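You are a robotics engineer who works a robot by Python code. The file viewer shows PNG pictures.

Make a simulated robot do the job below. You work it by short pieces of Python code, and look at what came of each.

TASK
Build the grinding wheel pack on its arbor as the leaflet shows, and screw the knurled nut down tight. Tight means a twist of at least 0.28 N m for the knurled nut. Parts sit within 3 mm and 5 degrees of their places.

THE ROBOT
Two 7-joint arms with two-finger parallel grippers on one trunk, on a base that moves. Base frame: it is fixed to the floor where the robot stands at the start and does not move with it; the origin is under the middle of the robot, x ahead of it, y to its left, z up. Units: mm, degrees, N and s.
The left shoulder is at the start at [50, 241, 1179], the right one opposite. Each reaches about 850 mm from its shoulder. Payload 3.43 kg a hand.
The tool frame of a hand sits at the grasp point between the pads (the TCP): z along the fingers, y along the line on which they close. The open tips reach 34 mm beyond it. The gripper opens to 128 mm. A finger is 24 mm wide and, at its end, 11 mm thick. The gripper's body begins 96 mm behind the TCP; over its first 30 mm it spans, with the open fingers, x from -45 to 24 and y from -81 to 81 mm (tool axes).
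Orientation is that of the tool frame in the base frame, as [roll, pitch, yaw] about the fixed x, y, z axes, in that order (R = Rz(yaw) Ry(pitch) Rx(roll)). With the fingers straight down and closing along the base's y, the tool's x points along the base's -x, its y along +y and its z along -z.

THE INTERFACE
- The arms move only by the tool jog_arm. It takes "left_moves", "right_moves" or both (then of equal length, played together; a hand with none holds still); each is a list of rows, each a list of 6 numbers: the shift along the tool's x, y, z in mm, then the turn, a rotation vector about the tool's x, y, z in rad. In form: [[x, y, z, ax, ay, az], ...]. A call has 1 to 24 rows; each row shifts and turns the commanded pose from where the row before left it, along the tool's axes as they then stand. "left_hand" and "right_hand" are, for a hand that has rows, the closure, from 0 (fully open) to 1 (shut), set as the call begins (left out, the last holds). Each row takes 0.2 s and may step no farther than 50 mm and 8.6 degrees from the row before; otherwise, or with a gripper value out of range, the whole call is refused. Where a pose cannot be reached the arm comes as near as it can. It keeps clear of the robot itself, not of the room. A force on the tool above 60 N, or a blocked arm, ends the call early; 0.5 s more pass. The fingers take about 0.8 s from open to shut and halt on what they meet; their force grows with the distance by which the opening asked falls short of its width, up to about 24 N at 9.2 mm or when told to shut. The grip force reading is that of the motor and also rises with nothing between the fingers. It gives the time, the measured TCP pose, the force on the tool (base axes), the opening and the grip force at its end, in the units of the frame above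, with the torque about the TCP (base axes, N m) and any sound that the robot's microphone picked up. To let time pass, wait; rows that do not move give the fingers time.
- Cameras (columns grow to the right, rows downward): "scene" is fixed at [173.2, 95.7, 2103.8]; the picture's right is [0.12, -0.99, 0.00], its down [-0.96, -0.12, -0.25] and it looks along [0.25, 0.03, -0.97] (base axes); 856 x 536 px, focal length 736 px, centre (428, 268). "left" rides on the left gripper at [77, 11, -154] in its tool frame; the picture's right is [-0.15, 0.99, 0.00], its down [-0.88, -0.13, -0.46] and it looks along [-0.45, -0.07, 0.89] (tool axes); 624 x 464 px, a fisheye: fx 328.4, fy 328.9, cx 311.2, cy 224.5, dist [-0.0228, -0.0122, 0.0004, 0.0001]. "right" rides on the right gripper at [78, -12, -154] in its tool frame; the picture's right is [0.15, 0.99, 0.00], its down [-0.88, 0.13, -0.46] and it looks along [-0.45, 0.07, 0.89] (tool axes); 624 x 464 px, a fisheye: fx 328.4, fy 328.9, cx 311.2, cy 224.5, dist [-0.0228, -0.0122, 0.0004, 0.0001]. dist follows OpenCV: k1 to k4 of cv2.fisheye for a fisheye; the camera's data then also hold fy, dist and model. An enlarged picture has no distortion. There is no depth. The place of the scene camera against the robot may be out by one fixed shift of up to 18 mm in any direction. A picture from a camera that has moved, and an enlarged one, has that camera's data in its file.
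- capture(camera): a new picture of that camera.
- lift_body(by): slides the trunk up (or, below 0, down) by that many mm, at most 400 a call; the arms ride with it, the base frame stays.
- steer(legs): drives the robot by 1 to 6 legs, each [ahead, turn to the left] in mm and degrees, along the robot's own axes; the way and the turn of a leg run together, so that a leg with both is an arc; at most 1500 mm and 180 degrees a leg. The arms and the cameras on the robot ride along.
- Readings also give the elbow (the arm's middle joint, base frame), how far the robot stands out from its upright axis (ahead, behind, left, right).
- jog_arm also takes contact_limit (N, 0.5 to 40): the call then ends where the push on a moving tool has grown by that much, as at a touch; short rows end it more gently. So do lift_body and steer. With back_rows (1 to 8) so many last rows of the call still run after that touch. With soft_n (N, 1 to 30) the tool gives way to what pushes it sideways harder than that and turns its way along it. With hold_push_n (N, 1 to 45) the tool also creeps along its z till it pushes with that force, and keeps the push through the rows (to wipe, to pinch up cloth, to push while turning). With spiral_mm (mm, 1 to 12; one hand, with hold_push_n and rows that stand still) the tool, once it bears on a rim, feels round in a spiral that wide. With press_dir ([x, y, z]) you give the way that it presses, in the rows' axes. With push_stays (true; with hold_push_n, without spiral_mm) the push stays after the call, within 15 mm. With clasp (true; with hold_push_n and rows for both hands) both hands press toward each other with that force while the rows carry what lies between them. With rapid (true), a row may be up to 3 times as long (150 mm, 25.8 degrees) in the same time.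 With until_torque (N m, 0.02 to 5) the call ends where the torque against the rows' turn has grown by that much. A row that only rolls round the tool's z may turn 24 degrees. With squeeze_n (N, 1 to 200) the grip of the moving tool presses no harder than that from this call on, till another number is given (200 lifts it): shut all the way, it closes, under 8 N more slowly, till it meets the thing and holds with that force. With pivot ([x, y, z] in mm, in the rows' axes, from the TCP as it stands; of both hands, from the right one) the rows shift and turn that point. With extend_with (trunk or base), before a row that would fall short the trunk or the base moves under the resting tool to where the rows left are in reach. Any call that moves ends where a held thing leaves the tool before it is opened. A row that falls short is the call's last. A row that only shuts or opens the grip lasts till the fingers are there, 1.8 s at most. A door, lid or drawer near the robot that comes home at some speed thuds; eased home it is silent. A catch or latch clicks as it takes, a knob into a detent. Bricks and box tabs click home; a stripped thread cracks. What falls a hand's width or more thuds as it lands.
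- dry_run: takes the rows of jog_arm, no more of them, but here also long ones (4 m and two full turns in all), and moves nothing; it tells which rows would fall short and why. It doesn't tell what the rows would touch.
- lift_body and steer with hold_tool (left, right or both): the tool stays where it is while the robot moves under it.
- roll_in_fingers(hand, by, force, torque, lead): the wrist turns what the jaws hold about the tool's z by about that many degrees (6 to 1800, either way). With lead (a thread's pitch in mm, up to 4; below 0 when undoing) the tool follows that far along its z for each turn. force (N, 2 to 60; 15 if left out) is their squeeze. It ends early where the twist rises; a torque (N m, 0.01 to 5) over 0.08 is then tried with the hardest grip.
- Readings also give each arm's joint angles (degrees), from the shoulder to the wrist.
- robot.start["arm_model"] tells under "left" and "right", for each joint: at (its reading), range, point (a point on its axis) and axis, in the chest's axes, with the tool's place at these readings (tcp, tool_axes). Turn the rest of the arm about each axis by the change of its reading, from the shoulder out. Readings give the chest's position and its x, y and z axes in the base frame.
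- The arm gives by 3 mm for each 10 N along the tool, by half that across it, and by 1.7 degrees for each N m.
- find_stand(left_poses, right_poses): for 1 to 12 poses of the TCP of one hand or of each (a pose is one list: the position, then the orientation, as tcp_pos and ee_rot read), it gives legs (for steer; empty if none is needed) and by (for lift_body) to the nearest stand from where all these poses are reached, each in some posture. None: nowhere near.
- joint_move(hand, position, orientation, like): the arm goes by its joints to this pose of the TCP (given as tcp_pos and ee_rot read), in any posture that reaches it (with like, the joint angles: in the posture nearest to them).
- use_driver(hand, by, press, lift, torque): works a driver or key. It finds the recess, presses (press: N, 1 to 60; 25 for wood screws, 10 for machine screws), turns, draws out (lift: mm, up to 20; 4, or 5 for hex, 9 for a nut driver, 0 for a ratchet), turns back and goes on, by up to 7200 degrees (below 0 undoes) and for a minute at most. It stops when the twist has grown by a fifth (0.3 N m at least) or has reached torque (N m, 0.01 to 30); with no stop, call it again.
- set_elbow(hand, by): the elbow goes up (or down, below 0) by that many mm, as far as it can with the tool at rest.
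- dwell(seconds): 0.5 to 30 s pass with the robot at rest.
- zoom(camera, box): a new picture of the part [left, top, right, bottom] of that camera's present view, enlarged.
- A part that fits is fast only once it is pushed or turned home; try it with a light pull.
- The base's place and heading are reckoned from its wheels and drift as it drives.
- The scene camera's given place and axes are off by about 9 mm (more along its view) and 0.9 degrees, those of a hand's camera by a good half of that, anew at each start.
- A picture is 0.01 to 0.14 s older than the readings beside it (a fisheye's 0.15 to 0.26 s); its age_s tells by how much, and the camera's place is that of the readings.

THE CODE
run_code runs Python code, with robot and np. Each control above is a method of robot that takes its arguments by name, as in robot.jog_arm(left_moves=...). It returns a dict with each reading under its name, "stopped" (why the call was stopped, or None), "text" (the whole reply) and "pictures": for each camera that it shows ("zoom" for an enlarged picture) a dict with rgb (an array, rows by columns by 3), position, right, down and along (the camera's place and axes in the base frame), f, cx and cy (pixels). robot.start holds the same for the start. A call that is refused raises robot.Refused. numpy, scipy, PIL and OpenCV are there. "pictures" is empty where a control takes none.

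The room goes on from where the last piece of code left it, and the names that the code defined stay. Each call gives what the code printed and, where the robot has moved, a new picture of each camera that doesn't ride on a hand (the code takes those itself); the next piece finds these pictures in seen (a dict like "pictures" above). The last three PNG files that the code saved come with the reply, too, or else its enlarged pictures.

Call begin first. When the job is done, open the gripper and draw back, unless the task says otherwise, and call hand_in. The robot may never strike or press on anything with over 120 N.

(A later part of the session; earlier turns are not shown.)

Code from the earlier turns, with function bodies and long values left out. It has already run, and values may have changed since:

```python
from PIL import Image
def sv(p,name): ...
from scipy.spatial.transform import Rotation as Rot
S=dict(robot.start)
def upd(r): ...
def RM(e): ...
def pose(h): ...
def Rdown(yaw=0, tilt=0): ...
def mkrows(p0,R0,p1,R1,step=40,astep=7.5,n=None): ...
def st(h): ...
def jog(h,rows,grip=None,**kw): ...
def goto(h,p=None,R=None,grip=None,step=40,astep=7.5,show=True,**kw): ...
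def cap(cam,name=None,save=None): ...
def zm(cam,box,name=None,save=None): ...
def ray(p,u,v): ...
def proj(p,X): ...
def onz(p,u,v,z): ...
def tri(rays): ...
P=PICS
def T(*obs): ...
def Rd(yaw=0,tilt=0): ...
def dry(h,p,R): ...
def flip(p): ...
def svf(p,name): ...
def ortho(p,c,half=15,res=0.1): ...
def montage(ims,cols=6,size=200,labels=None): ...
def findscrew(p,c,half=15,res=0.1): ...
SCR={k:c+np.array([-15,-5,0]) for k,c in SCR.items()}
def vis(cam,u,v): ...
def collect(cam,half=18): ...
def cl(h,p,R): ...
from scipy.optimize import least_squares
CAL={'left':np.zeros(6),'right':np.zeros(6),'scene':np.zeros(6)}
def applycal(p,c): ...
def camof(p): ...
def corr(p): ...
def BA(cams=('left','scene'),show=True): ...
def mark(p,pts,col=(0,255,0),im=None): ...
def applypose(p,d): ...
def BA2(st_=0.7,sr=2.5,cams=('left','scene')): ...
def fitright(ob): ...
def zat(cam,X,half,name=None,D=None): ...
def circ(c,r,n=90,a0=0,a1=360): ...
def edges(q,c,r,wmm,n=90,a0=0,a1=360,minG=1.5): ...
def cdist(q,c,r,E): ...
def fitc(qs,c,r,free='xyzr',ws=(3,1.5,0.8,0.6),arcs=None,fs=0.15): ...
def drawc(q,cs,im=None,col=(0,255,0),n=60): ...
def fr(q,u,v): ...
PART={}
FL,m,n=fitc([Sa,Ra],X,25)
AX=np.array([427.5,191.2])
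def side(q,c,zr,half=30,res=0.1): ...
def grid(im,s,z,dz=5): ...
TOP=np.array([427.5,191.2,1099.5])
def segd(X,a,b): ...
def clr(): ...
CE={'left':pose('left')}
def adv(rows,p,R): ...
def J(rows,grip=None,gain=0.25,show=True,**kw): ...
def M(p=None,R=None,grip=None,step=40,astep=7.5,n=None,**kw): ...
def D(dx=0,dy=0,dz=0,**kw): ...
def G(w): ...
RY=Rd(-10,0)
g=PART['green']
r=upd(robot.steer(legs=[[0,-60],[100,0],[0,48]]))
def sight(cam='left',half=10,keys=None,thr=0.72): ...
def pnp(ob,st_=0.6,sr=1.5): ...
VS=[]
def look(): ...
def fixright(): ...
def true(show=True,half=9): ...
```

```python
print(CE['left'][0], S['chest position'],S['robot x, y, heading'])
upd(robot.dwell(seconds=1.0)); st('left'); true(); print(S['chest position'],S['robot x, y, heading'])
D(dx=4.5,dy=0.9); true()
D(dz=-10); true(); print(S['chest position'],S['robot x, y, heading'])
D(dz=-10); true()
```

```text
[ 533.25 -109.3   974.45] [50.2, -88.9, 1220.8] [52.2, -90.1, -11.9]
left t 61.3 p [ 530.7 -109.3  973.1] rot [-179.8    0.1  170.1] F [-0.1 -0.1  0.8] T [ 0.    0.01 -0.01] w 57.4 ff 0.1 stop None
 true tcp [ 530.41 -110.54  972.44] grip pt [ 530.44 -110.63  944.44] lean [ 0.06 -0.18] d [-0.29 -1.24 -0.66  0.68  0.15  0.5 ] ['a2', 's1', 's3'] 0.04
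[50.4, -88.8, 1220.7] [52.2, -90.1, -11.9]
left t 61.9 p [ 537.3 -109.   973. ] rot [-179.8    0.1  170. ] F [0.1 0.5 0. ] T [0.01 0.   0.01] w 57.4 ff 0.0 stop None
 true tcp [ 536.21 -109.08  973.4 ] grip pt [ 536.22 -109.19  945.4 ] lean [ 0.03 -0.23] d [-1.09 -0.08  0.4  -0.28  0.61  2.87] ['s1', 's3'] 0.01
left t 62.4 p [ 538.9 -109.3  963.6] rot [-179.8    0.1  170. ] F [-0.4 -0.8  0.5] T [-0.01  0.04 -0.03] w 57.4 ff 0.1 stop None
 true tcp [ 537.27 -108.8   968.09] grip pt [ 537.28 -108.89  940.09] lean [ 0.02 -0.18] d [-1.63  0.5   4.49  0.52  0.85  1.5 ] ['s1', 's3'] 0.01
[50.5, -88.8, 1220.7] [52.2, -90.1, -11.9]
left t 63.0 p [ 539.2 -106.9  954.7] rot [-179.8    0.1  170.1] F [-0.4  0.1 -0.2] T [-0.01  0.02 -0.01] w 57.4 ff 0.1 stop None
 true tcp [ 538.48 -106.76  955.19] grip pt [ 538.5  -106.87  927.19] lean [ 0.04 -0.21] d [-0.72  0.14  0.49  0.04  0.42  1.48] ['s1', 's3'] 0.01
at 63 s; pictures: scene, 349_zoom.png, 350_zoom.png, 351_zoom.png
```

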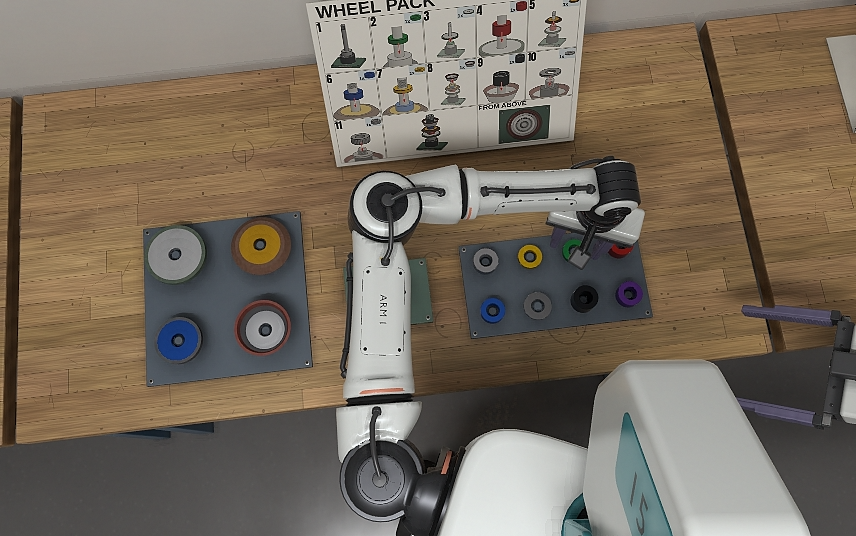

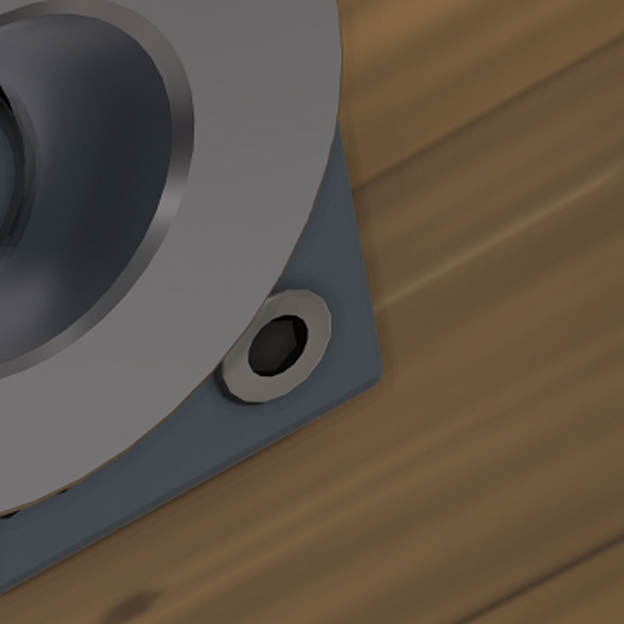

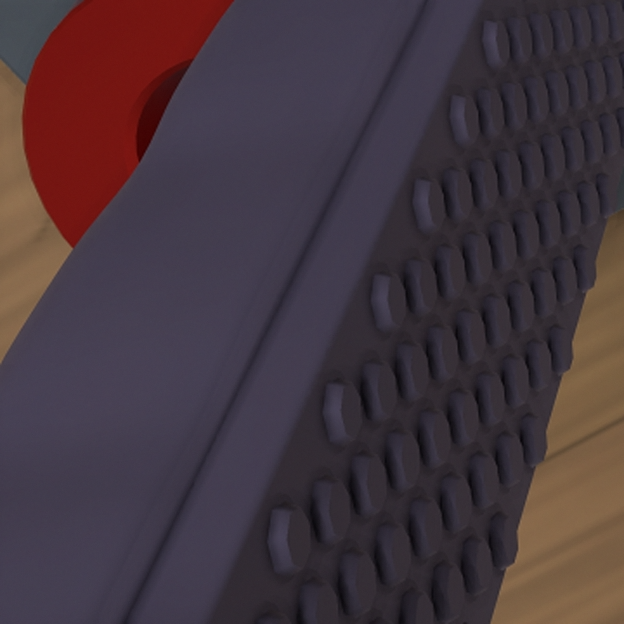

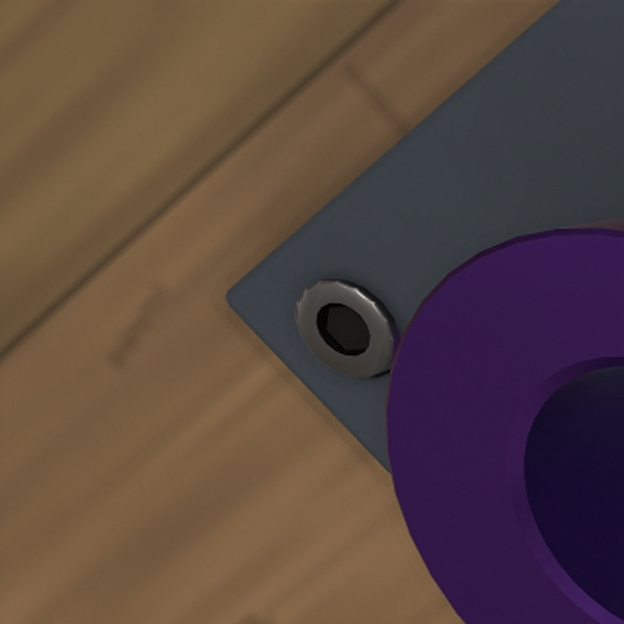

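```python
def Dq(dx=0,dy=0,dz=0,**kw):
    D(dx,dy,dz,show=False,**kw); a=pose('left')[0]-CE['left'][0]
    upd(robot.dwell(seconds=0.5)); print((dx,dy,dz),'meas-cmd',a,pose('left')[0]-CE['left'][0],'joints',S['left_joint angles'],S['chest position'])
for d in [(0,0,10),(0,0,10),(-2,0,0),(-2,0,0),(-1,0,0),(-1,0,0),(1,0,0),(1,0,0),(0,1,0),(0,1,0),(0,-1,0),(0,-1,0),(0,0,-10),(0,0,10),(0,0,-10)]: Dq(*d)
Dq(0,0,10,n=5);Dq(0,0,-10,n=5)
sv(cap('left'),'a.png')
```

```text
(0, 0, 10) meas-cmd [ 1.35 -0.7   1.55] [ 1.25 -0.6   1.65] joints [94.3, 23.0, -99.1, 89.6, 93.9, -82.5, 67.8] [50.4, -88.8, 1220.7]
(0, 0, 10) meas-cmd [ 0.25 -0.1  -0.15] [ 0.55 -0.2  -0.15] joints [95.0, 23.1, -98.4, 89.9, 94.6, -83.4, 67.9] [50.4, -88.8, 1220.7]
(-2, 0, 0) meas-cmd [ 0.65  0.3  -0.15] [ 0.85  0.3  -0.05] joints [95.1, 23.4, -98.4, 90.5, 94.5, -83.4, 68.3] [50.4, -88.8, 1220.7]
(-2, 0, 0) meas-cmd [-0.75 -0.4   1.15] [-0.45 -0.3   1.25] joints [95.1, 23.4, -98.4, 90.9, 94.5, -83.4, 68.7] [50.4, -88.8, 1220.7]
(-1, 0, 0) meas-cmd [0.05 0.4  1.65] [0.05 0.4  1.65] joints [95.1, 23.5, -98.4, 91.3, 94.5, -83.4, 69.0] [50.4, -88.8, 1220.7]
(-1, 0, 0) meas-cmd [-0.65 -0.4   0.35] [-0.65 -0.4   0.25] joints [95.0, 23.5, -98.4, 91.5, 94.4, -83.3, 69.2] [50.4, -88.8, 1220.7]
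(1, 0, 0) meas-cmd [ 0.05 -0.2   1.85] [ 0.05 -0.2   1.85] joints [95.0, 23.5, -98.3, 91.3, 94.4, -83.4, 69.0] [50.4, -88.8, 1220.7]
(1, 0, 0) meas-cmd [ 0.15 -0.6   0.85] [-0.05 -0.7   0.85] joints [95.0, 23.3, -98.3, 90.9, 94.4, -83.5, 68.8] [50.4, -88.8, 1220.7]
(0, 1, 0) meas-cmd [ 0.15 -0.4   0.35] [ 0.25 -0.4   0.45] joints [95.1, 23.5, -98.2, 91.1, 94.5, -83.6, 68.8] [50.4, -88.8, 1220.7]
(0, 1, 0) meas-cmd [0.35 0.2  1.25] [0.45 0.3  1.25] joints [95.1, 23.7, -98.2, 91.3, 94.5, -83.6, 68.8] [50.4, -88.8, 1220.7]
(0, -1, 0) meas-cmd [-0.15 -0.7   0.05] [-0.25 -0.8  -0.05] joints [95.1, 23.5, -98.2, 91.1, 94.5, -83.6, 68.8] [50.4, -88.8, 1220.7]
(0, -1, 0) meas-cmd [ 0.55 -0.4   1.95] [ 0.35 -0.4   1.85] joints [95.0, 23.3, -98.2, 90.7, 94.5, -83.6, 68.6] [50.4, -88.8, 1220.7]
(0, 0, -10) meas-cmd [-0.55  0.3   0.85] [-0.55  0.4   0.75] joints [94.0, 23.2, -98.7, 90.9, 93.5, -82.7, 68.9] [50.4, -88.8, 1220.7]
(0, 0, 10) meas-cmd [-0.05  1.1   0.85] [0.25 0.9  0.75] joints [95.9, 23.3, -99.6, 91.1, 95.3, -82.5, 68.7] [51.5, -87.2, 1221.4]
(0, 0, -10) meas-cmd [1.45 0.1  1.35] [ 1.15 -0.1   1.65] joints [95.0, 23.2, -100.1, 90.8, 94.4, -81.7, 68.6] [51.5, -87.2, 1221.4]
(0, 0, 10) meas-cmd [-0.25 -1.    1.15] [-0.25 -0.9   0.95] joints [95.7, 23.3, -99.4, 91.1, 95.1, -82.6, 68.8] [51.5, -87.2, 1221.4]
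(0, 0, -10) meas-cmd [ 2.65  0.   -0.05] [ 2.25  0.   -0.15] joints [94.6, 23.0, -99.8, 90.5, 94.1, -81.8, 68.6] [51.5, -87.2, 1221.4]
at 82 s; pictures: scene, a.png
```

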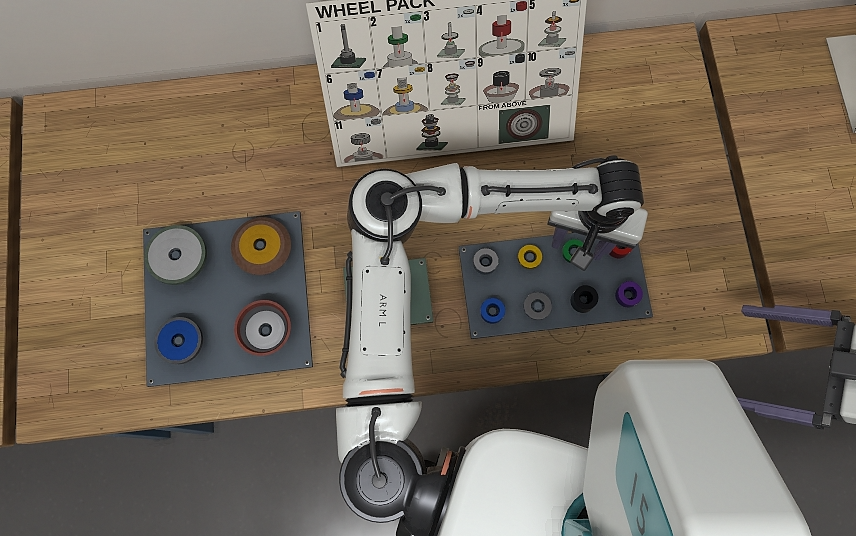

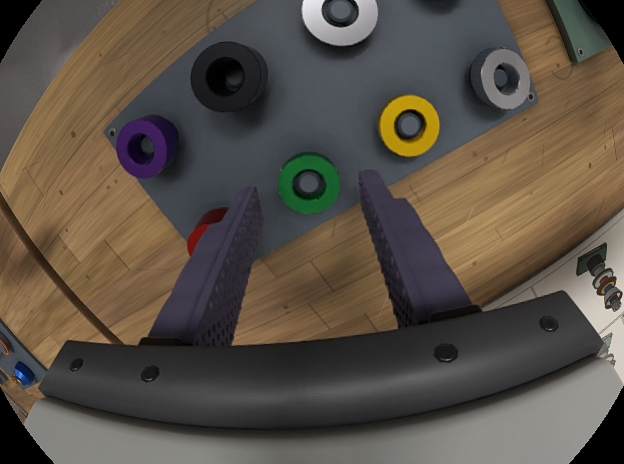

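```python
TIP=33.5
def rest(): upd(robot.dwell(seconds=0.5))
def ringview(X,r,d=None,half=None):
    p=zat('left',X,half or r*1.35); q=corr(p)
    return applypose(q,d) if d is not None else q
def aim(name,top=None,r=None,show=True):
    # true pose and the ring's centre in the same picture
    rest(); t,R,d=true(show=False); x=PART[name].copy()
    if r: x[3]=r
    q=ringview(x[:3],x[3],d); f,m,n=fitc([q],x[:3],x[3],free='xyr',ws=(2.5,1.2,0.7))
    gp=t+R[:,2]*((f[2]-3-t[2])/R[2,2])
    off=f[:2]-gp[:2]
    if show: print(' tips z',round(t[2]-TIP,2),'ring',f,'med',round(m,2),'off',off,'lean',np.degrees(R[:2,2]),'d',d[:3])
    return off,t[2]-TIP,drawc(q,[f])
off,tz,im=aim('green')
D(off[0],off[1],917-tz,step=5); off,tz,im=aim('green')
D(off[0],off[1],905.8-tz,step=3,contact_limit=6); off,tz,im=aim('green'); clr()
Image.fromarray(im).save('a.png')
a=zat('right',PART['green'][:3],45); svf(a,'b.png')
```

```text
tips z 930.5 ring [ 534.34 -109.27  912.35   19.83] med 0.04 off [-2.04 -2.16] lean [ 0.08 -0.16] d [ 0.19  1.45 -0.4 ]
left t 83.6 p [ 533.1 -110.2  951.8] rot [-179.8    0.1  170.1] F [-0.8 -0.2  0.2] T [0.01 0.   0.04] w 57.4 ff 0.0 stop None
 tips z 919.2 ring [ 534.4  -109.06  912.35   19.83] med 0.04 off [2.56 1.19] lean [ 0.04 -0.21] d [-1.29  0.2   0.5 ]
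left t 85.5 p [ 536.3 -108.6  938. ] rot [-179.8    0.1  170. ] F [ 0.5  0.7 -0.3] T [ 0.   -0.01 -0.02] w 57.4 ff 0.1 stop None
 tips z 904.91 ring [ 534.15 -109.29  912.35   19.82] med 0.05 off [-0.87 -0.6 ] lean [ 0.04 -0.22] d [-1.29  0.12  0.41]
 elbow [ 455.8  178.2 1227.2] forearm-arbor 131 joints [91.9, 22.6, -101.0, 89.7, 91.7, -79.6, 68.5] trunk [-391.0, 10.0]
at 86 s; pictures: scene, a.png, b.png
```

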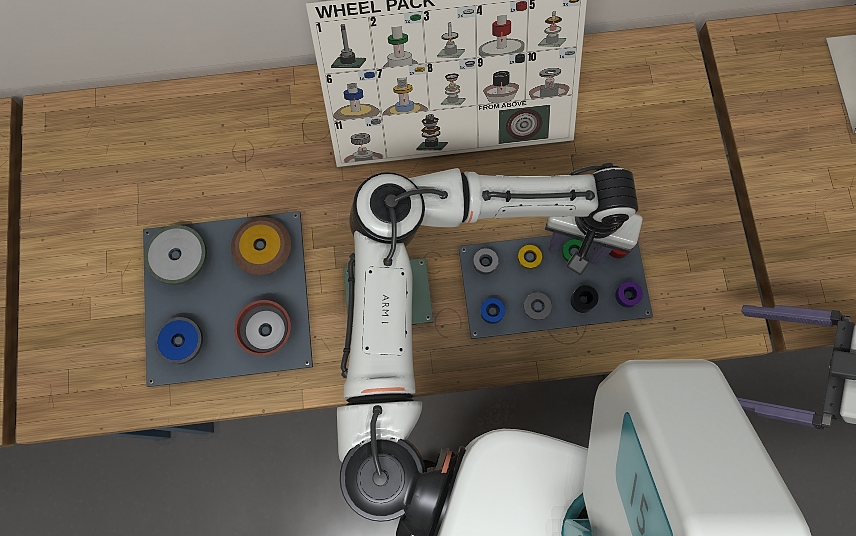

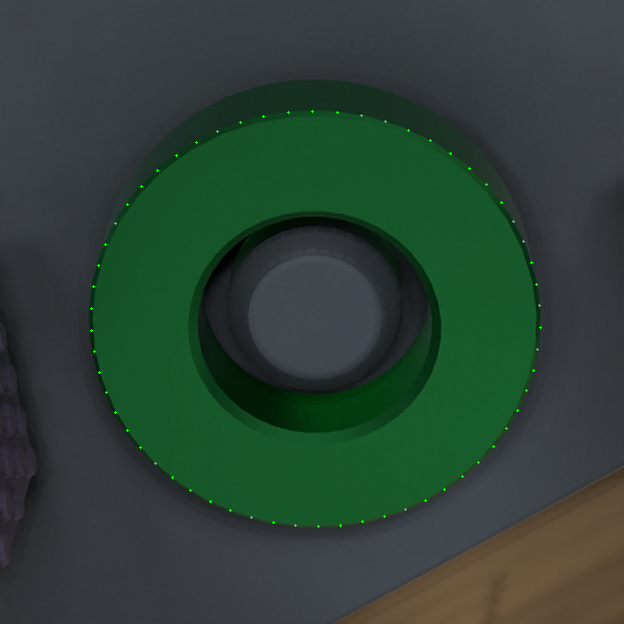

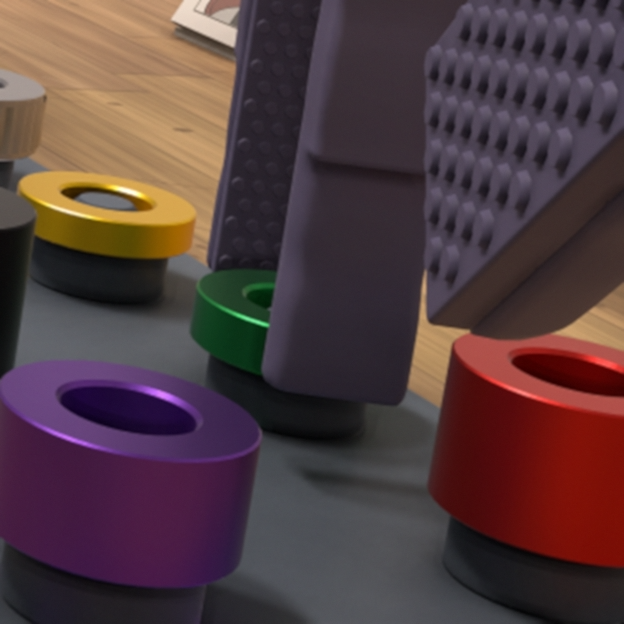

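```python
D(off[0],off[1],0.5); off,tz,im=aim('green')
J([[0]*6]*3,grip=1,squeeze_n=22,gain=0); J([[0]*6]*3,gain=0)
off,tz,im=aim('green')
D(dz=12,step=4); D(dz=30,step=15); rest(); st('left')
t,R,d=true()
HELD=np.array([0,0,TIP-(912.35-tz)])
q=ringview(t+R@HELD,20,d); f,m,n=fitc([q],t+R@HELD,19.85,free='xyr',ws=(2.5,1.2,0.7)); print(f,m,R.T@(f[:3]-t))
Image.fromarray(drawc(q,[f])).save('a.png')
a=zat('right',t+R@HELD,45); svf(a,'b.png')
```

```text
left t 86.4 p [ 534.1 -108.8  940. ] rot [-179.8    0.1  170.1] F [-0.5 -0.4 -0.2] T [0.01 0.   0.01] w 57.4 ff 0.1 stop None
 tips z 908.17 ring [ 534.15 -109.29  912.35   19.8 ] med 0.05 off [ 1.41 -0.86] lean [ 0.03 -0.19] d [-1.38  0.48  1.67]
left t 88.1 p [ 534.1 -109.   939.1] rot [179.7   0.  170.1] F [ 0.2 -0.1  0.4] T [-0.03 -0.02 -0.02] w 38.8 ff 23.6 stop None
left t 88.8 p [ 534.1 -109.   939.1] rot [179.7   0.  170.1] F [-0.3 -0.1  0.2] T [ 0.03  0.   -0.01] w 38.8 ff 24.1 stop None
 tips z 905.84 ring [ 533.57 -109.16  912.35   19.83] med 0.07 off [ 0.28 -0.33] lean [0.03 0.29] d [-0.82  0.12  0.24]
left t 90.2 p [ 533.2 -109.5  949.4] rot [179.7   0.  170.1] F [-0.5  0.4 -0.2] T [0.01 0.01 0.01] w 38.8 ff 23.7 stop None
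left t 91.0 p [ 533.7 -110.2  980.6] rot [179.7   0.  170.1] F [-0.4  0.9 -0.1] T [-0.02 -0.01  0.01] w 38.8 ff 23.6 stop None
left t 91.5 p [ 533.8 -110.2  980.3] rot [179.7   0.  170.1] F [0.1 0.2 0.2] T [ 0.04 -0.01  0.  ] w 38.8 ff 23.5 stop None
 true tcp [ 531.6  -109.08  980.12] grip pt [ 531.61 -108.94  952.12] lean [0.04 0.29] d [-2.2   1.12 -0.18 -0.08  0.24  0.19] ['a2', 's1', 's3'] 0.02
[ 532.32 -109.65  953.13   21.02] 0.22392264791401612 [-0.82 -0.57 26.98]
at 92 s; pictures: scene, a.png, b.png
```

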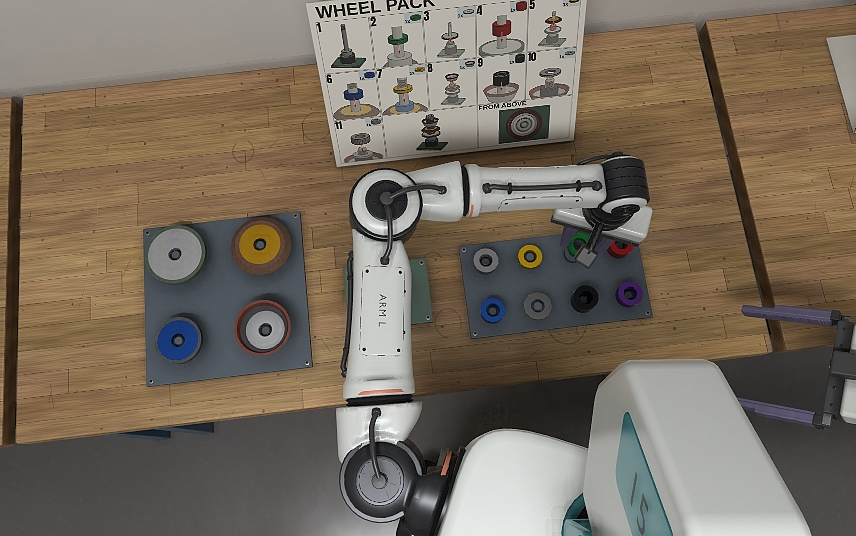

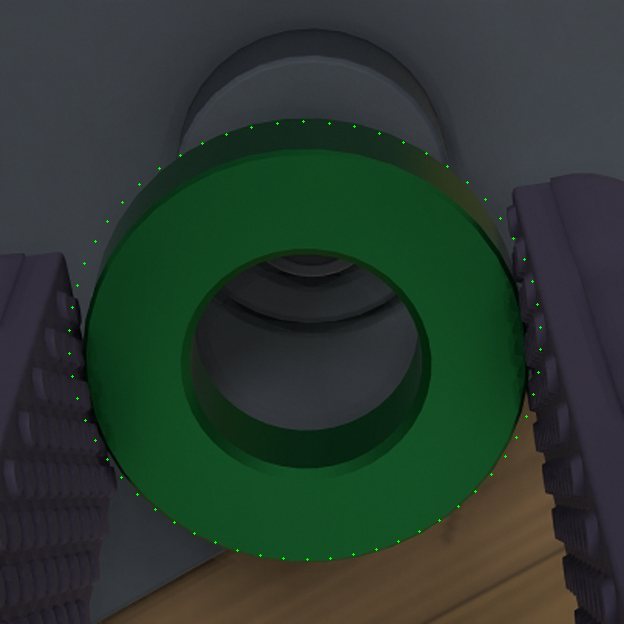

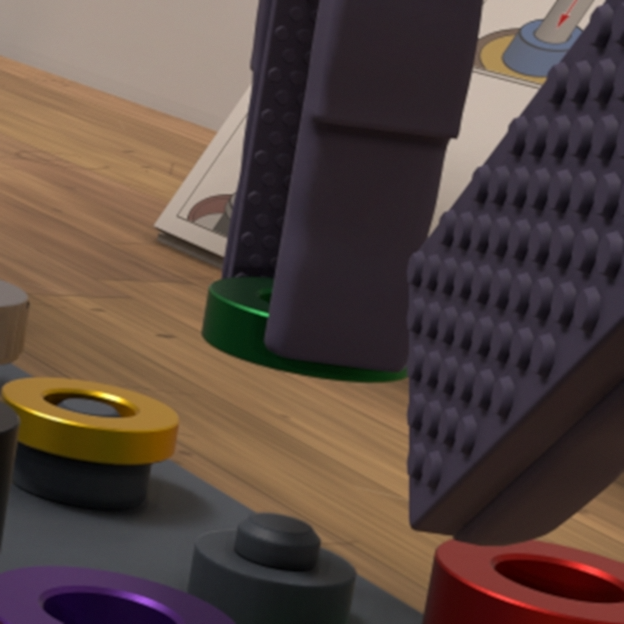

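```python
def held(z_tool,r,guess=(0,0),ws=(1.2,0.7,0.5)):
    t,R=pose('left'); X=t+R@np.array([*guess,z_tool]); q=ringview(X,r,None,half=max(r*1.3,26))
    f,m,n=fitc([q],X,r,free='xyr',ws=ws); h=R.T@(f[:3]-t); print(' held',h,'r',round(f[3],2),'med',round(m,2),n)
    return h,drawc(q,[f])
HELD,im=held(27.0,19.85); Image.fromarray(im).save('a.png')
CE['left']=pose('left')
M([515,-70,1160],RY,step=30); clr()
M([AX[0],AX[1],1160],RY,step=30); clr()
rest(); true()
sv(cap('left'),'b.png')
a=zat('right',TOP+[0,0,10],45); svf(a,'c.png')
```

```text
held [ 0.58 -0.32 27.  ] r 19.79 med 0.11 [47]
left t 93.6 p [ 516.2  -70.2 1159.5] rot [-179.7    0.2  169.6] F [-0.4  0.5 -0.7] T [ 0.   -0.01 -0.02] w 38.8 ff 23.6 stop None
 elbow [ 432.1  212.8 1328.5] forearm-arbor 230 joints [112.0, 28.4, -87.6, 91.1, 109.8, -101.9, 66.5] trunk [-391.0, 10.0]
left t 96.0 p [ 426.2  193.5 1159.3] rot [-179.8   -0.2  169.6] F [ 0.7  0.  -0.6] T [0.03 0.   0.  ] w 38.8 ff 23.6 stop None
 elbow [ 278.3  417.3 1259.2] forearm-arbor 265 joints [116.5, 78.8, -81.9, 121.5, 114.2, -115.5, 50.0] trunk [-391.0, 10.0]
 true tcp [ 423.74  193.28 1160.43] grip pt [ 423.61  193.22 1132.43] lean [-0.27 -0.13] d [-2.46  0.18  1.13 -1.21  0.98 -0.71] ['w3', 'a0', 'a1', 'a3', 's0', 's2', 's3'] 0.06
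at 96 s; pictures: scene, a.png, b.png, c.png
```

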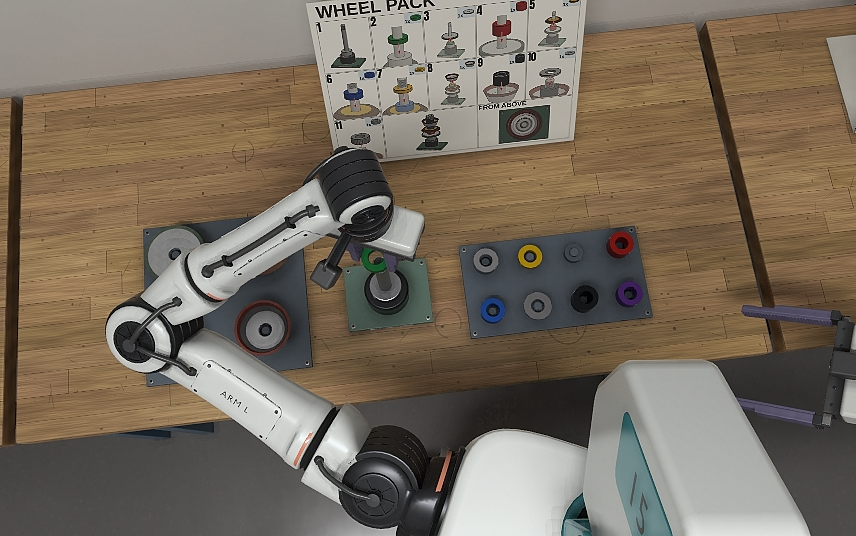

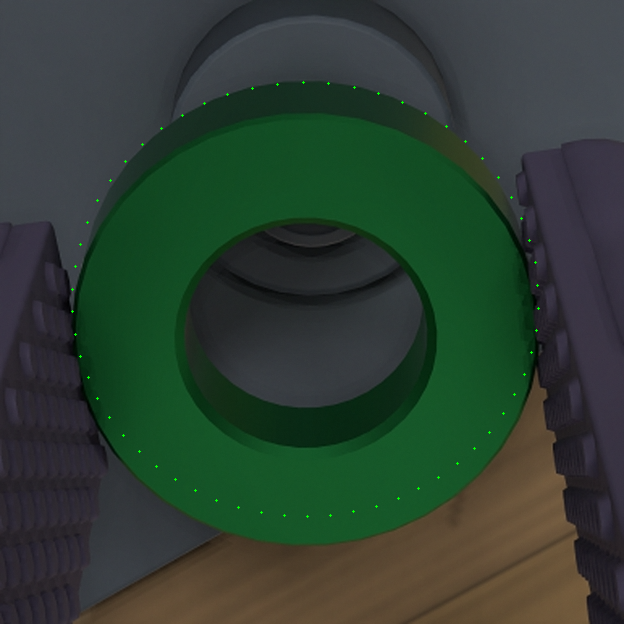

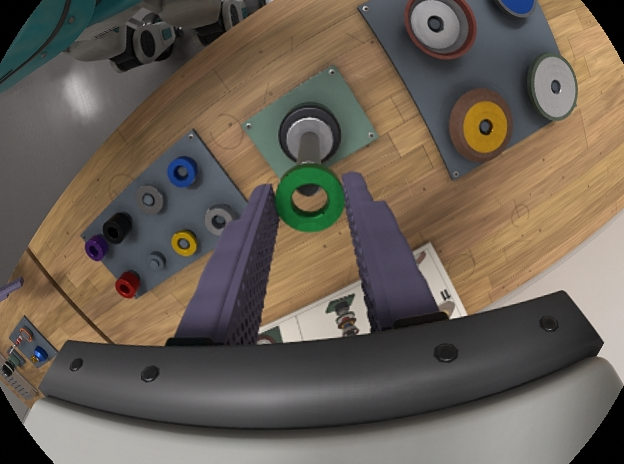

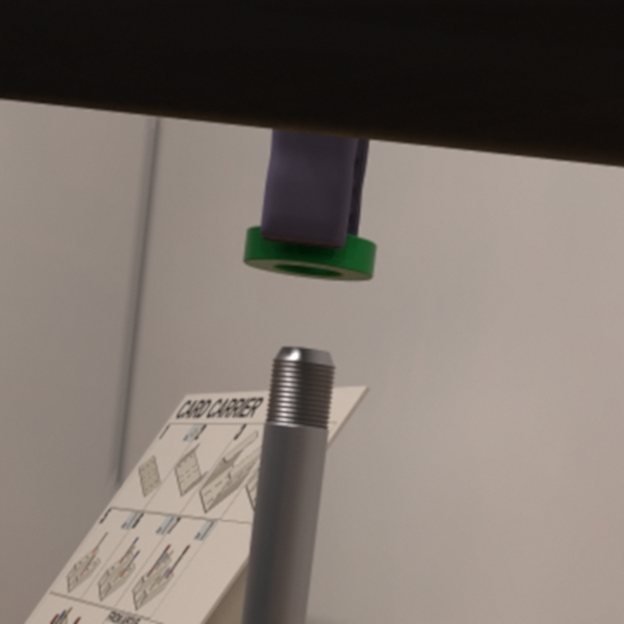

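```python
for n in ['V1','V2','V5','V9','V12','Fa','L7a']:
    p=P[n]; t,R=p['tcp']; print(n,R.T@(p['position']-t),R.T@p['along']*1000)
for i in range(3):
    p=cap('left'); t,R=p['tcp']; print(R.T@(p['position']-t),R.T@p['along']*1000,proj(corr(p),t+R@[0,0,27]))
t,R=pose('left'); X=t+R@np.array([0,0,27.]); q=ringview(X,20,None,half=26); print(R.T@(q['position']-t), q['cx'],q['cy'],q['f'],proj(q,X))
Image.fromarray(drawc(q,[np.r_[X,19.85]])).save('a.png')
```

```text
V1 [  76.05   10.97 -153.83] [-449.88  -65.4   890.65]
V2 [  78.45   11.9  -154.54] [-453.02  -65.09  889.13]
V5 [  76.17   11.54 -155.29] [-449.71  -66.13  890.66]
V9 [  76.83    9.67 -153.24] [-453.62  -66.64  888.69]
V12 [  78.56   11.86 -154.52] [-452.28  -66.69  889.38]
Fa [  78.56   11.86 -154.52] [-452.28  -66.69  889.38]
L7a [  78.56   11.86 -154.52] [-452.28  -66.69  889.38]
[  76.66   11.79 -152.75] [-453.06  -64.71  889.14] [[308.48 199.71]]
[  76.66   11.79 -152.75] [-453.06  -64.71  889.14] [[308.48 199.71]]
[  76.66   11.79 -152.75] [-453.06  -64.71  889.14] [[308.48 199.71]]
[  70.04   12.17 -142.31] 330.1 480.3 2148.8 [[312.25 317.99]]
at 96 s; pictures: a.png
```

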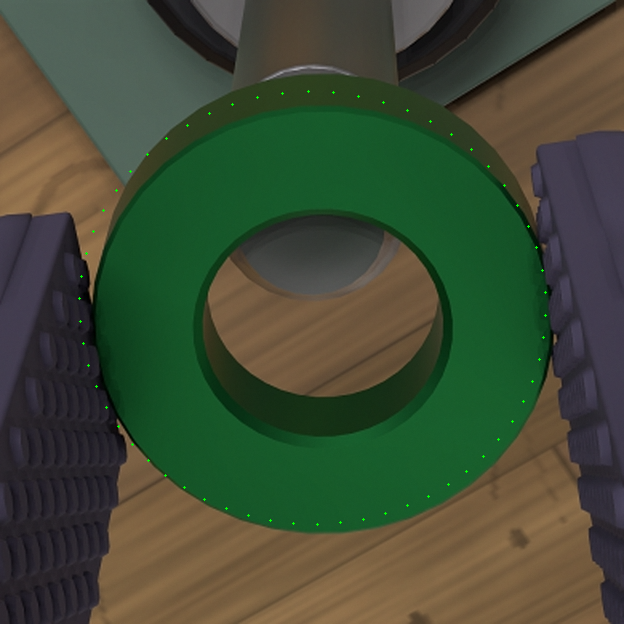

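```python
seenp={}
for n,p in P.items():
    if 'tcp' in p and camof(p)=='left':
        t,R=p['tcp']; seenp[tuple(np.round(t,1))]=(R.T@(p['position']-t),R.T@np.stack([p['right'],p['down'],p['along']],1))
for ob in VS:
    p=ob[0][1]; t,R=p['tcp']; seenp[tuple(np.round(t,1))]=(R.T@(p['position']-t),R.T@np.stack([p['right'],p['down'],p['along']],1))
A=np.array([v[0] for v in seenp.values()]); print(len(A),A.mean(0),A.std(0))
MP=np.clip(A.mean(0),[77,11,-154.5],[77.5,11.5,-153.5]); MR=Rot.from_matrix([v[1] for v in seenp.values()]).mean().as_matrix(); print(MP,MR*1000)
def toolof(p):
    R=np.stack([p['right'],p['down'],p['along']],1)@MR.T; R=Rot.from_matrix(R).as_matrix()
    return np.array(p['position'])-R@MP,R
for n,p in P.items():
    if 'tcp' in p and camof(p)=='left': p['tcp']=toolof(p)
_cap,_zm=cap,zm
def cap(cam,name=None,save=None):
    p=_cap(cam,name,save)
    if cam=='left': p['tcp']=toolof(p)
    return p
def zm(cam,box,name=None,save=None):
    p=_zm(cam,box,name,save)
    if cam=='left': p['tcp']=toolof(p)
    return p
old={k:v.copy() for k,v in SCR.items()}; oldcal={k:v.copy() for k,v in CAL.items()}
BA2(st_=0.6,sr=1.5)
print('shift',np.mean([SCR[k]-old[k] for k in SCR],0),np.std([SCR[k]-old[k] for k in SCR],0))
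```

```text
20 [  77.49   11.   -154.42] [0.92 0.91 0.72]
[  77.49   11.   -154.42] [[-146.06 -880.55 -450.88]
 [ 989.28 -130.39  -65.82]
 [  -0.83 -455.66  890.16]]
rms 0.03560296966125302 cost 24.229799396617878 {'left': array([ 1.71,  0.3 , 13.4 ,  2.58, -3.8 ,  0.17]), 'right': array([1.38, 2.04, 7.03, 7.12, 0.66, 0.51]), 'scene': array([ 8.11,  6.11, 13.39, -2.54, -4.13,  0.69])} F [11.67 64.94 33.01] sd [0.22 0.49 1.09 0.91 0.89 1.11 2.12 2.96 1.91 2.41 1.73 1.21 0.32 0.3  1.21]
w0 [299.37 306.79 890.41]
w1 [238.65 553.11 890.39]
w2 [484.94 613.79 890.36]
w3 [545.74 367.53 890.31]
a0 [367.21 240.22 894.5 ]
a1 [458.38 262.66 894.44]
a2 [488.02 142.43 894.4 ]
a3 [396.88 119.96 894.41]
s0 [380.64  39.76 890.33]
s1 [520.34  74.24 890.33]
s2 [ 589.24 -205.34  890.34]
s3 [ 449.51 -239.82  890.41]
V1 [ 0.24 -0.21 -0.14  0.66 -0.63 -1.31]
V2 [ 0.27 -1.25 -0.34 -1.35 -0.01 -0.16]
V3 [-0.47  0.44  0.33  0.54  0.95  0.14]
V4 [ 0.1   0.45 -0.42 -0.11 -0.53 -0.85]
V5 [-1.05 -0.31 -0.29 -0.82  0.5   0.99]
V6 [ 1.47  0.69  0.11 -0.1  -1.61  1.23]
V7 [ 0.54 -0.1   1.13 -0.97 -0.7   1.  ]
V8 [-0.35 -0.35 -0.53 -0.85  0.62  0.02]
V9 [-0.44  0.94  0.33  1.47  0.98 -0.47]
V10 [ 0.41 -0.31  0.58 -0.19 -0.57  0.53]
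V11 [-0.63 -0.53 -0.39  0.06  0.87 -0.32]
V12 [ 0.14  0.49 -0.06  0.56 -0.15 -0.4 ]
shift [ 0.15  0.25 -1.33] [0.14 0.06 0.02]
at 96 s; pictures: none, as the robot has not moved
```

```python
sh=np.mean([SCR[k]-old[k] for k in SCR],0)
for k in PART: PART[k][:3]+=sh
AX=AX+sh[:2]; TOP=TOP+sh; FL[:3]+=sh; print(AX,TOP,FL)
TIP=33.3
def true(show=True,half=9):
    b,ob,ims,lab=sight(half=half); d,ks,e=pnp(ob) if ob else (np.zeros(6),[],0)
    t,R=b['tcp']; t=t+d[:3]; R=Rot.from_rotvec(d[3:]/1000).as_matrix()@R
    if show: print(' true tcp',t,'lean',np.degrees(R[:2,2]),'d',d,ks,round(e,2))
    return t,R,d
def held(z_tool,r,guess=(0,0),ws=(1.0,0.7,0.5)):
    t,R=cap('left')['tcp']; X=t+R@np.array([*guess,z_tool]); q=ringview(X,r,None,half=max(r*1.3,26))
    f,m,n=fitc([q],X,r,free='xyr',ws=ws); h=R.T@(f[:3]-t); print(' held',h,'r',round(f[3],2),'med',round(m,2),n)
    return h,drawc(q,[f])
fixright()
HELD,im=held(27.0,19.85); Image.fromarray(im).save('a.png')
def align(H,thick):
    # H: centre of the part's top face in the tool frame
    t,R,d=true(show=False); B=t+R@(H+[0,0,thick]); off=AX-B[:2]
    print(' part bottom',B,'off',off,'lean',np.degrees(R[:2,2])); return off,B[2],R
def sidepic(zr,half=35,res=0.1):
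    q=corr(zat('right',[AX[0],AX[1],(zr[0]+zr[1])/2],max(half,(zr[1]-zr[0])/2)*1.25))
    im,s,z=side(q,AX,zr,half,res); im=grid(im,s,z); j=int(abs(s).argmin()); im[::4,j]=(255,0,255); return im
off,bz,R=align(HELD,10)
Image.fromarray(sidepic((1080,1145))).save('b.png')
```

```text
[427.65 191.45] [ 427.65  191.45 1098.17] [427.7  191.53 957.2   24.8 ]
['a0', 'a2', 'a3', 's0', 's2', 's3']
[0.79 0.76 7.66 7.34 1.52 0.76] [-0.2  -0.04  0.15  0.04  0.1   0.02  0.03 -0.02 -0.02 -0.03 -0.05  0.04]
 held [ 0.08  0.07 27.  ] r 19.74 med 0.03 [90]
 part bottom [ 425.05  193.85 1121.98] off [ 2.6 -2.4] lean [-0.12 -0.1 ]
at 96 s; pictures: a.png, b.png
```

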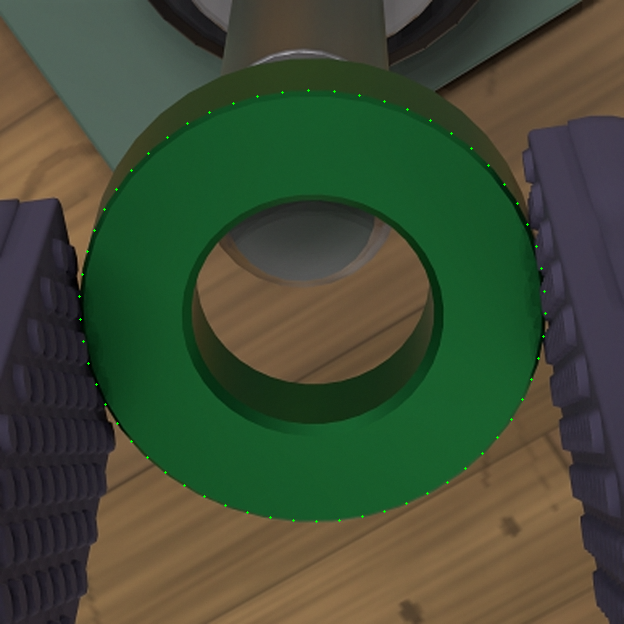

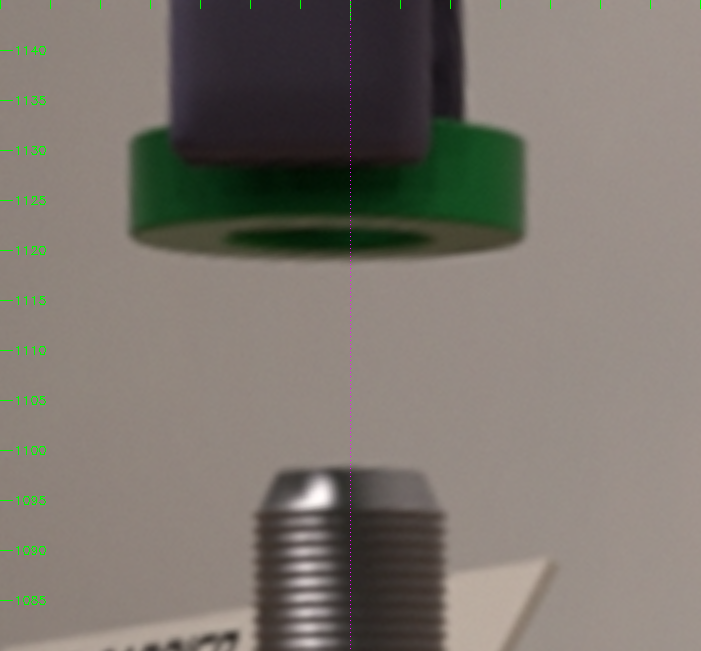

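```python
D(off[0],off[1],1102-bz,step=4); rest(); off,bz,R=align(HELD,10); clr()
if np.linalg.norm(off)>0.4: D(off[0],off[1],0); rest(); off,bz,R=align(HELD,10)
Image.fromarray(sidepic((1080,1125))).save('a.png')
if np.linalg.norm(off)<0.9:
    D(dz=-18,step=2,contact_limit=8); rest(); print(S['left_mean force']); off,bz,R=align(HELD,10)
    Image.fromarray(sidepic((1070,1115))).save('b.png')
```

```text
left t 98.1 p [ 431.1  191.3 1139.2] rot [-179.9   -0.2  169.6] F [ 1.   0.4 -0.3] T [0.   0.01 0.  ] w 38.8 ff 23.7 stop None
 part bottom [ 429.55  190.66 1103.43] off [-1.9   0.78] lean [-0.11 -0.15]
 elbow [ 280.7  416.7 1252.1] forearm-arbor 251 joints [114.1, 79.3, -83.0, 122.8, 111.8, -112.8, 49.6] trunk [-391.0, 10.0]
left t 99.1 p [ 428.   191.9 1139.9] rot [-179.9   -0.2  169.6] F [-0.2 -0.2 -0.7] T [ 0.    0.   -0.01] w 38.8 ff 23.6 stop None
 part bottom [ 427.88  192.1  1103.23] off [-0.23 -0.65] lean [-0.13 -0.14]
left t 101.8 p [ 429.3  192.1 1121.2] rot [-180.    -0.2  169.7] F [-2.8  2.7  0.2] T [ 0.06  0.11 -0.03] w 38.8 ff 23.7 stop None
[-3.03, 1.66, 0.83]
 part bottom [ 427.62  191.54 1084.52] off [ 0.03 -0.1 ] lean [-0.33 -0.01]
at 102 s; pictures: scene, a.png, b.png
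```

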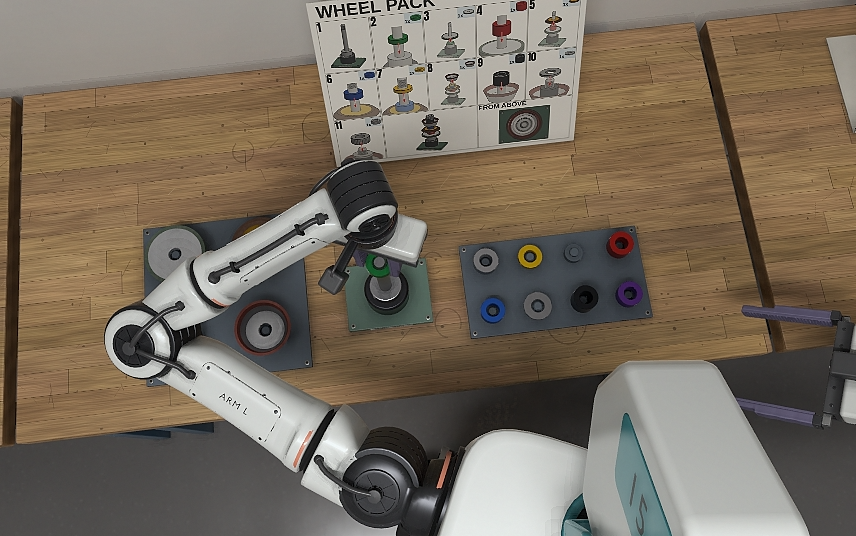

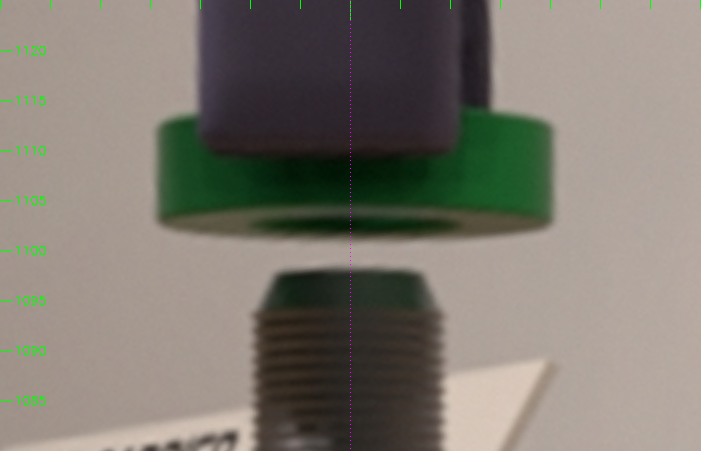

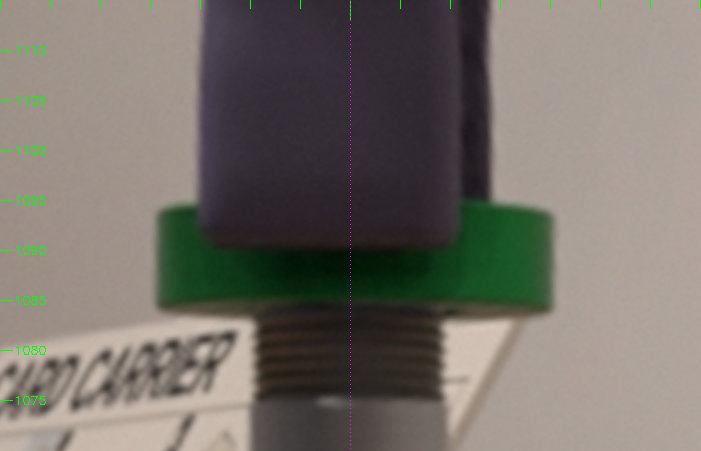

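```python
def mf():
    rest(); return np.array(S['left_mean force'])
def slide(dz,stage=16,lim=12):
    # go down by dz along the shaft, easing side force between stages
    z0=CE['left'][0][2]; zt=z0-dz
    while CE['left'][0][2]>zt+0.05:
        F=mf(); c=np.clip(F[:2]*0.17,-1.5,1.5)*(np.abs(F[:2])>1.0)
        s=min(stage,CE['left'][0][2]-zt)
        r=D(c[0],c[1],-s,step=4,contact_limit=lim,show=False)
        print('  F before',F,'-> z',S['left_tcp_pos'],'F',S['left_ft_force'],r['stopped'])
        if r['stopped']: return False
    return True
t,R,d=true()
ok=slide(t[2]-1012); print(mf()); t,R,d=true(); off,bz,R=align(HELD,10)
Image.fromarray(sidepic((945,1115),half=60,res=0.22)).save('a.png'); sv(cap('left'),'b.png')
```

```text
true tcp [ 427.9   191.47 1121.52] lean [-0.33 -0.01] d [-1.3  -0.2  -1.27 -1.21  0.76 -0.27] ['w3', 'a0', 'a1', 'a3', 's0', 's2', 's3'] 0.08
  F before [-2.78  1.69  0.54] -> z [428.7, 191.2, 1105.9] F [-2.2, 2.0, 1.4] None
  F before [-2.86  1.88  0.62] -> z [428.6, 189.5, 1089.4] F [0.5, 1.5, 0.0] None
  F before [ 0.2   0.31 -0.34] -> z [427.0, 190.2, 1075.6] F [-0.1, 1.5, 0.6] None
  F before [-0.43  0.62 -0.44] -> z [429.4, 191.5, 1059.5] F [0.3, 0.5, 0.9] None
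  F before [-0.01  0.06 -0.37] -> z [428.4, 191.3, 1041.7] F [0.9, 0.3, -0.1] None
  F before [-0.37  0.42 -0.65] -> z [429.4, 190.9, 1025.8] F [-2.4, -0.7, 1.1] None
  F before [-2.4   0.37  0.23] -> z [428.0, 191.4, 1011.8] F [-0.7, 0.2, -0.3] None
[ 0.22  0.02 -0.44]
 true tcp [ 427.09  191.76 1012.51] lean [-0.08 -0.15] d [ 0.51  0.16  0.    1.72 -1.03 -0.2 ] ['w3', 'a0', 'a1', 'a2', 'a3', 's0', 's3'] 0.03
 part bottom [426.98 191.75 975.51] off [ 0.67 -0.3 ] lean [-0.08 -0.15]
at 115 s; pictures: scene, a.png, b.png
```

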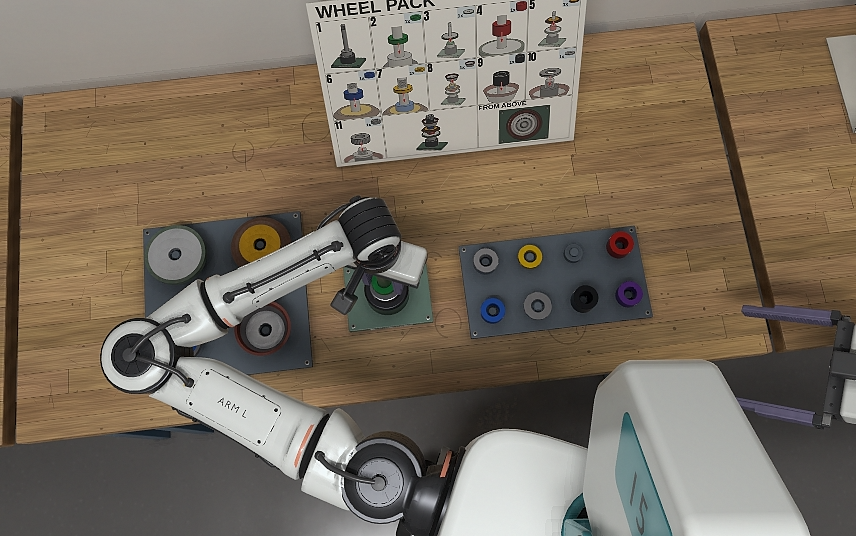

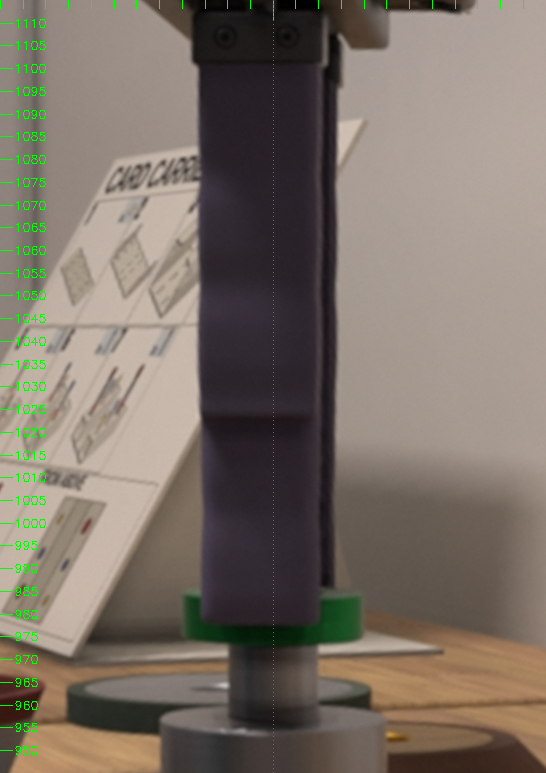

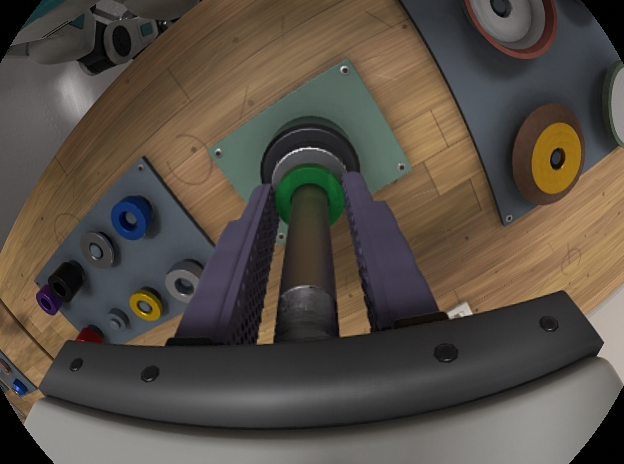

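```python
D(dz=-8,step=1.5,contact_limit=4); print(mf()); t,R,d=true()
J([[0]*6]*4,grip=G(46),gain=0); rest(); st('left')
Image.fromarray(sidepic((945,1000),half=40,res=0.1)).save('a.png')
```

```text
left t 116.7 p [ 427.5  190.1 1005.8] rot [180.   -0.1 169.7] F [ 0.   0.9 -0.7] T [ 0.05 -0.01  0.01] w 38.8 ff 24.2 stop None
[ 0.3   1.01 -0.27]
 true tcp [ 427.1   191.13 1006.01] lean [-0.02 -0.07] d [-1.29  0.53 -0.   -0.14 -0.95  1.72] ['w3', 'a0', 'a1', 'a2', 'a3', 's0', 's3'] 0.03
left t 118.6 p [ 427.5  190.2 1005.7] rot [-180.    -0.1  170. ] F [-0.2 -0.2 -0.1] T [-0.03 -0.04  0.01] w 45.6 ff 0.1 stop None
left t 119.1 p [ 427.5  190.2 1005.7] rot [-180.    -0.1  170. ] F [-0.2  0.2 -0.1] T [0.01 0.03 0.03] w 45.6 ff 0.0 stop None
at 119 s; pictures: scene, a.png
```

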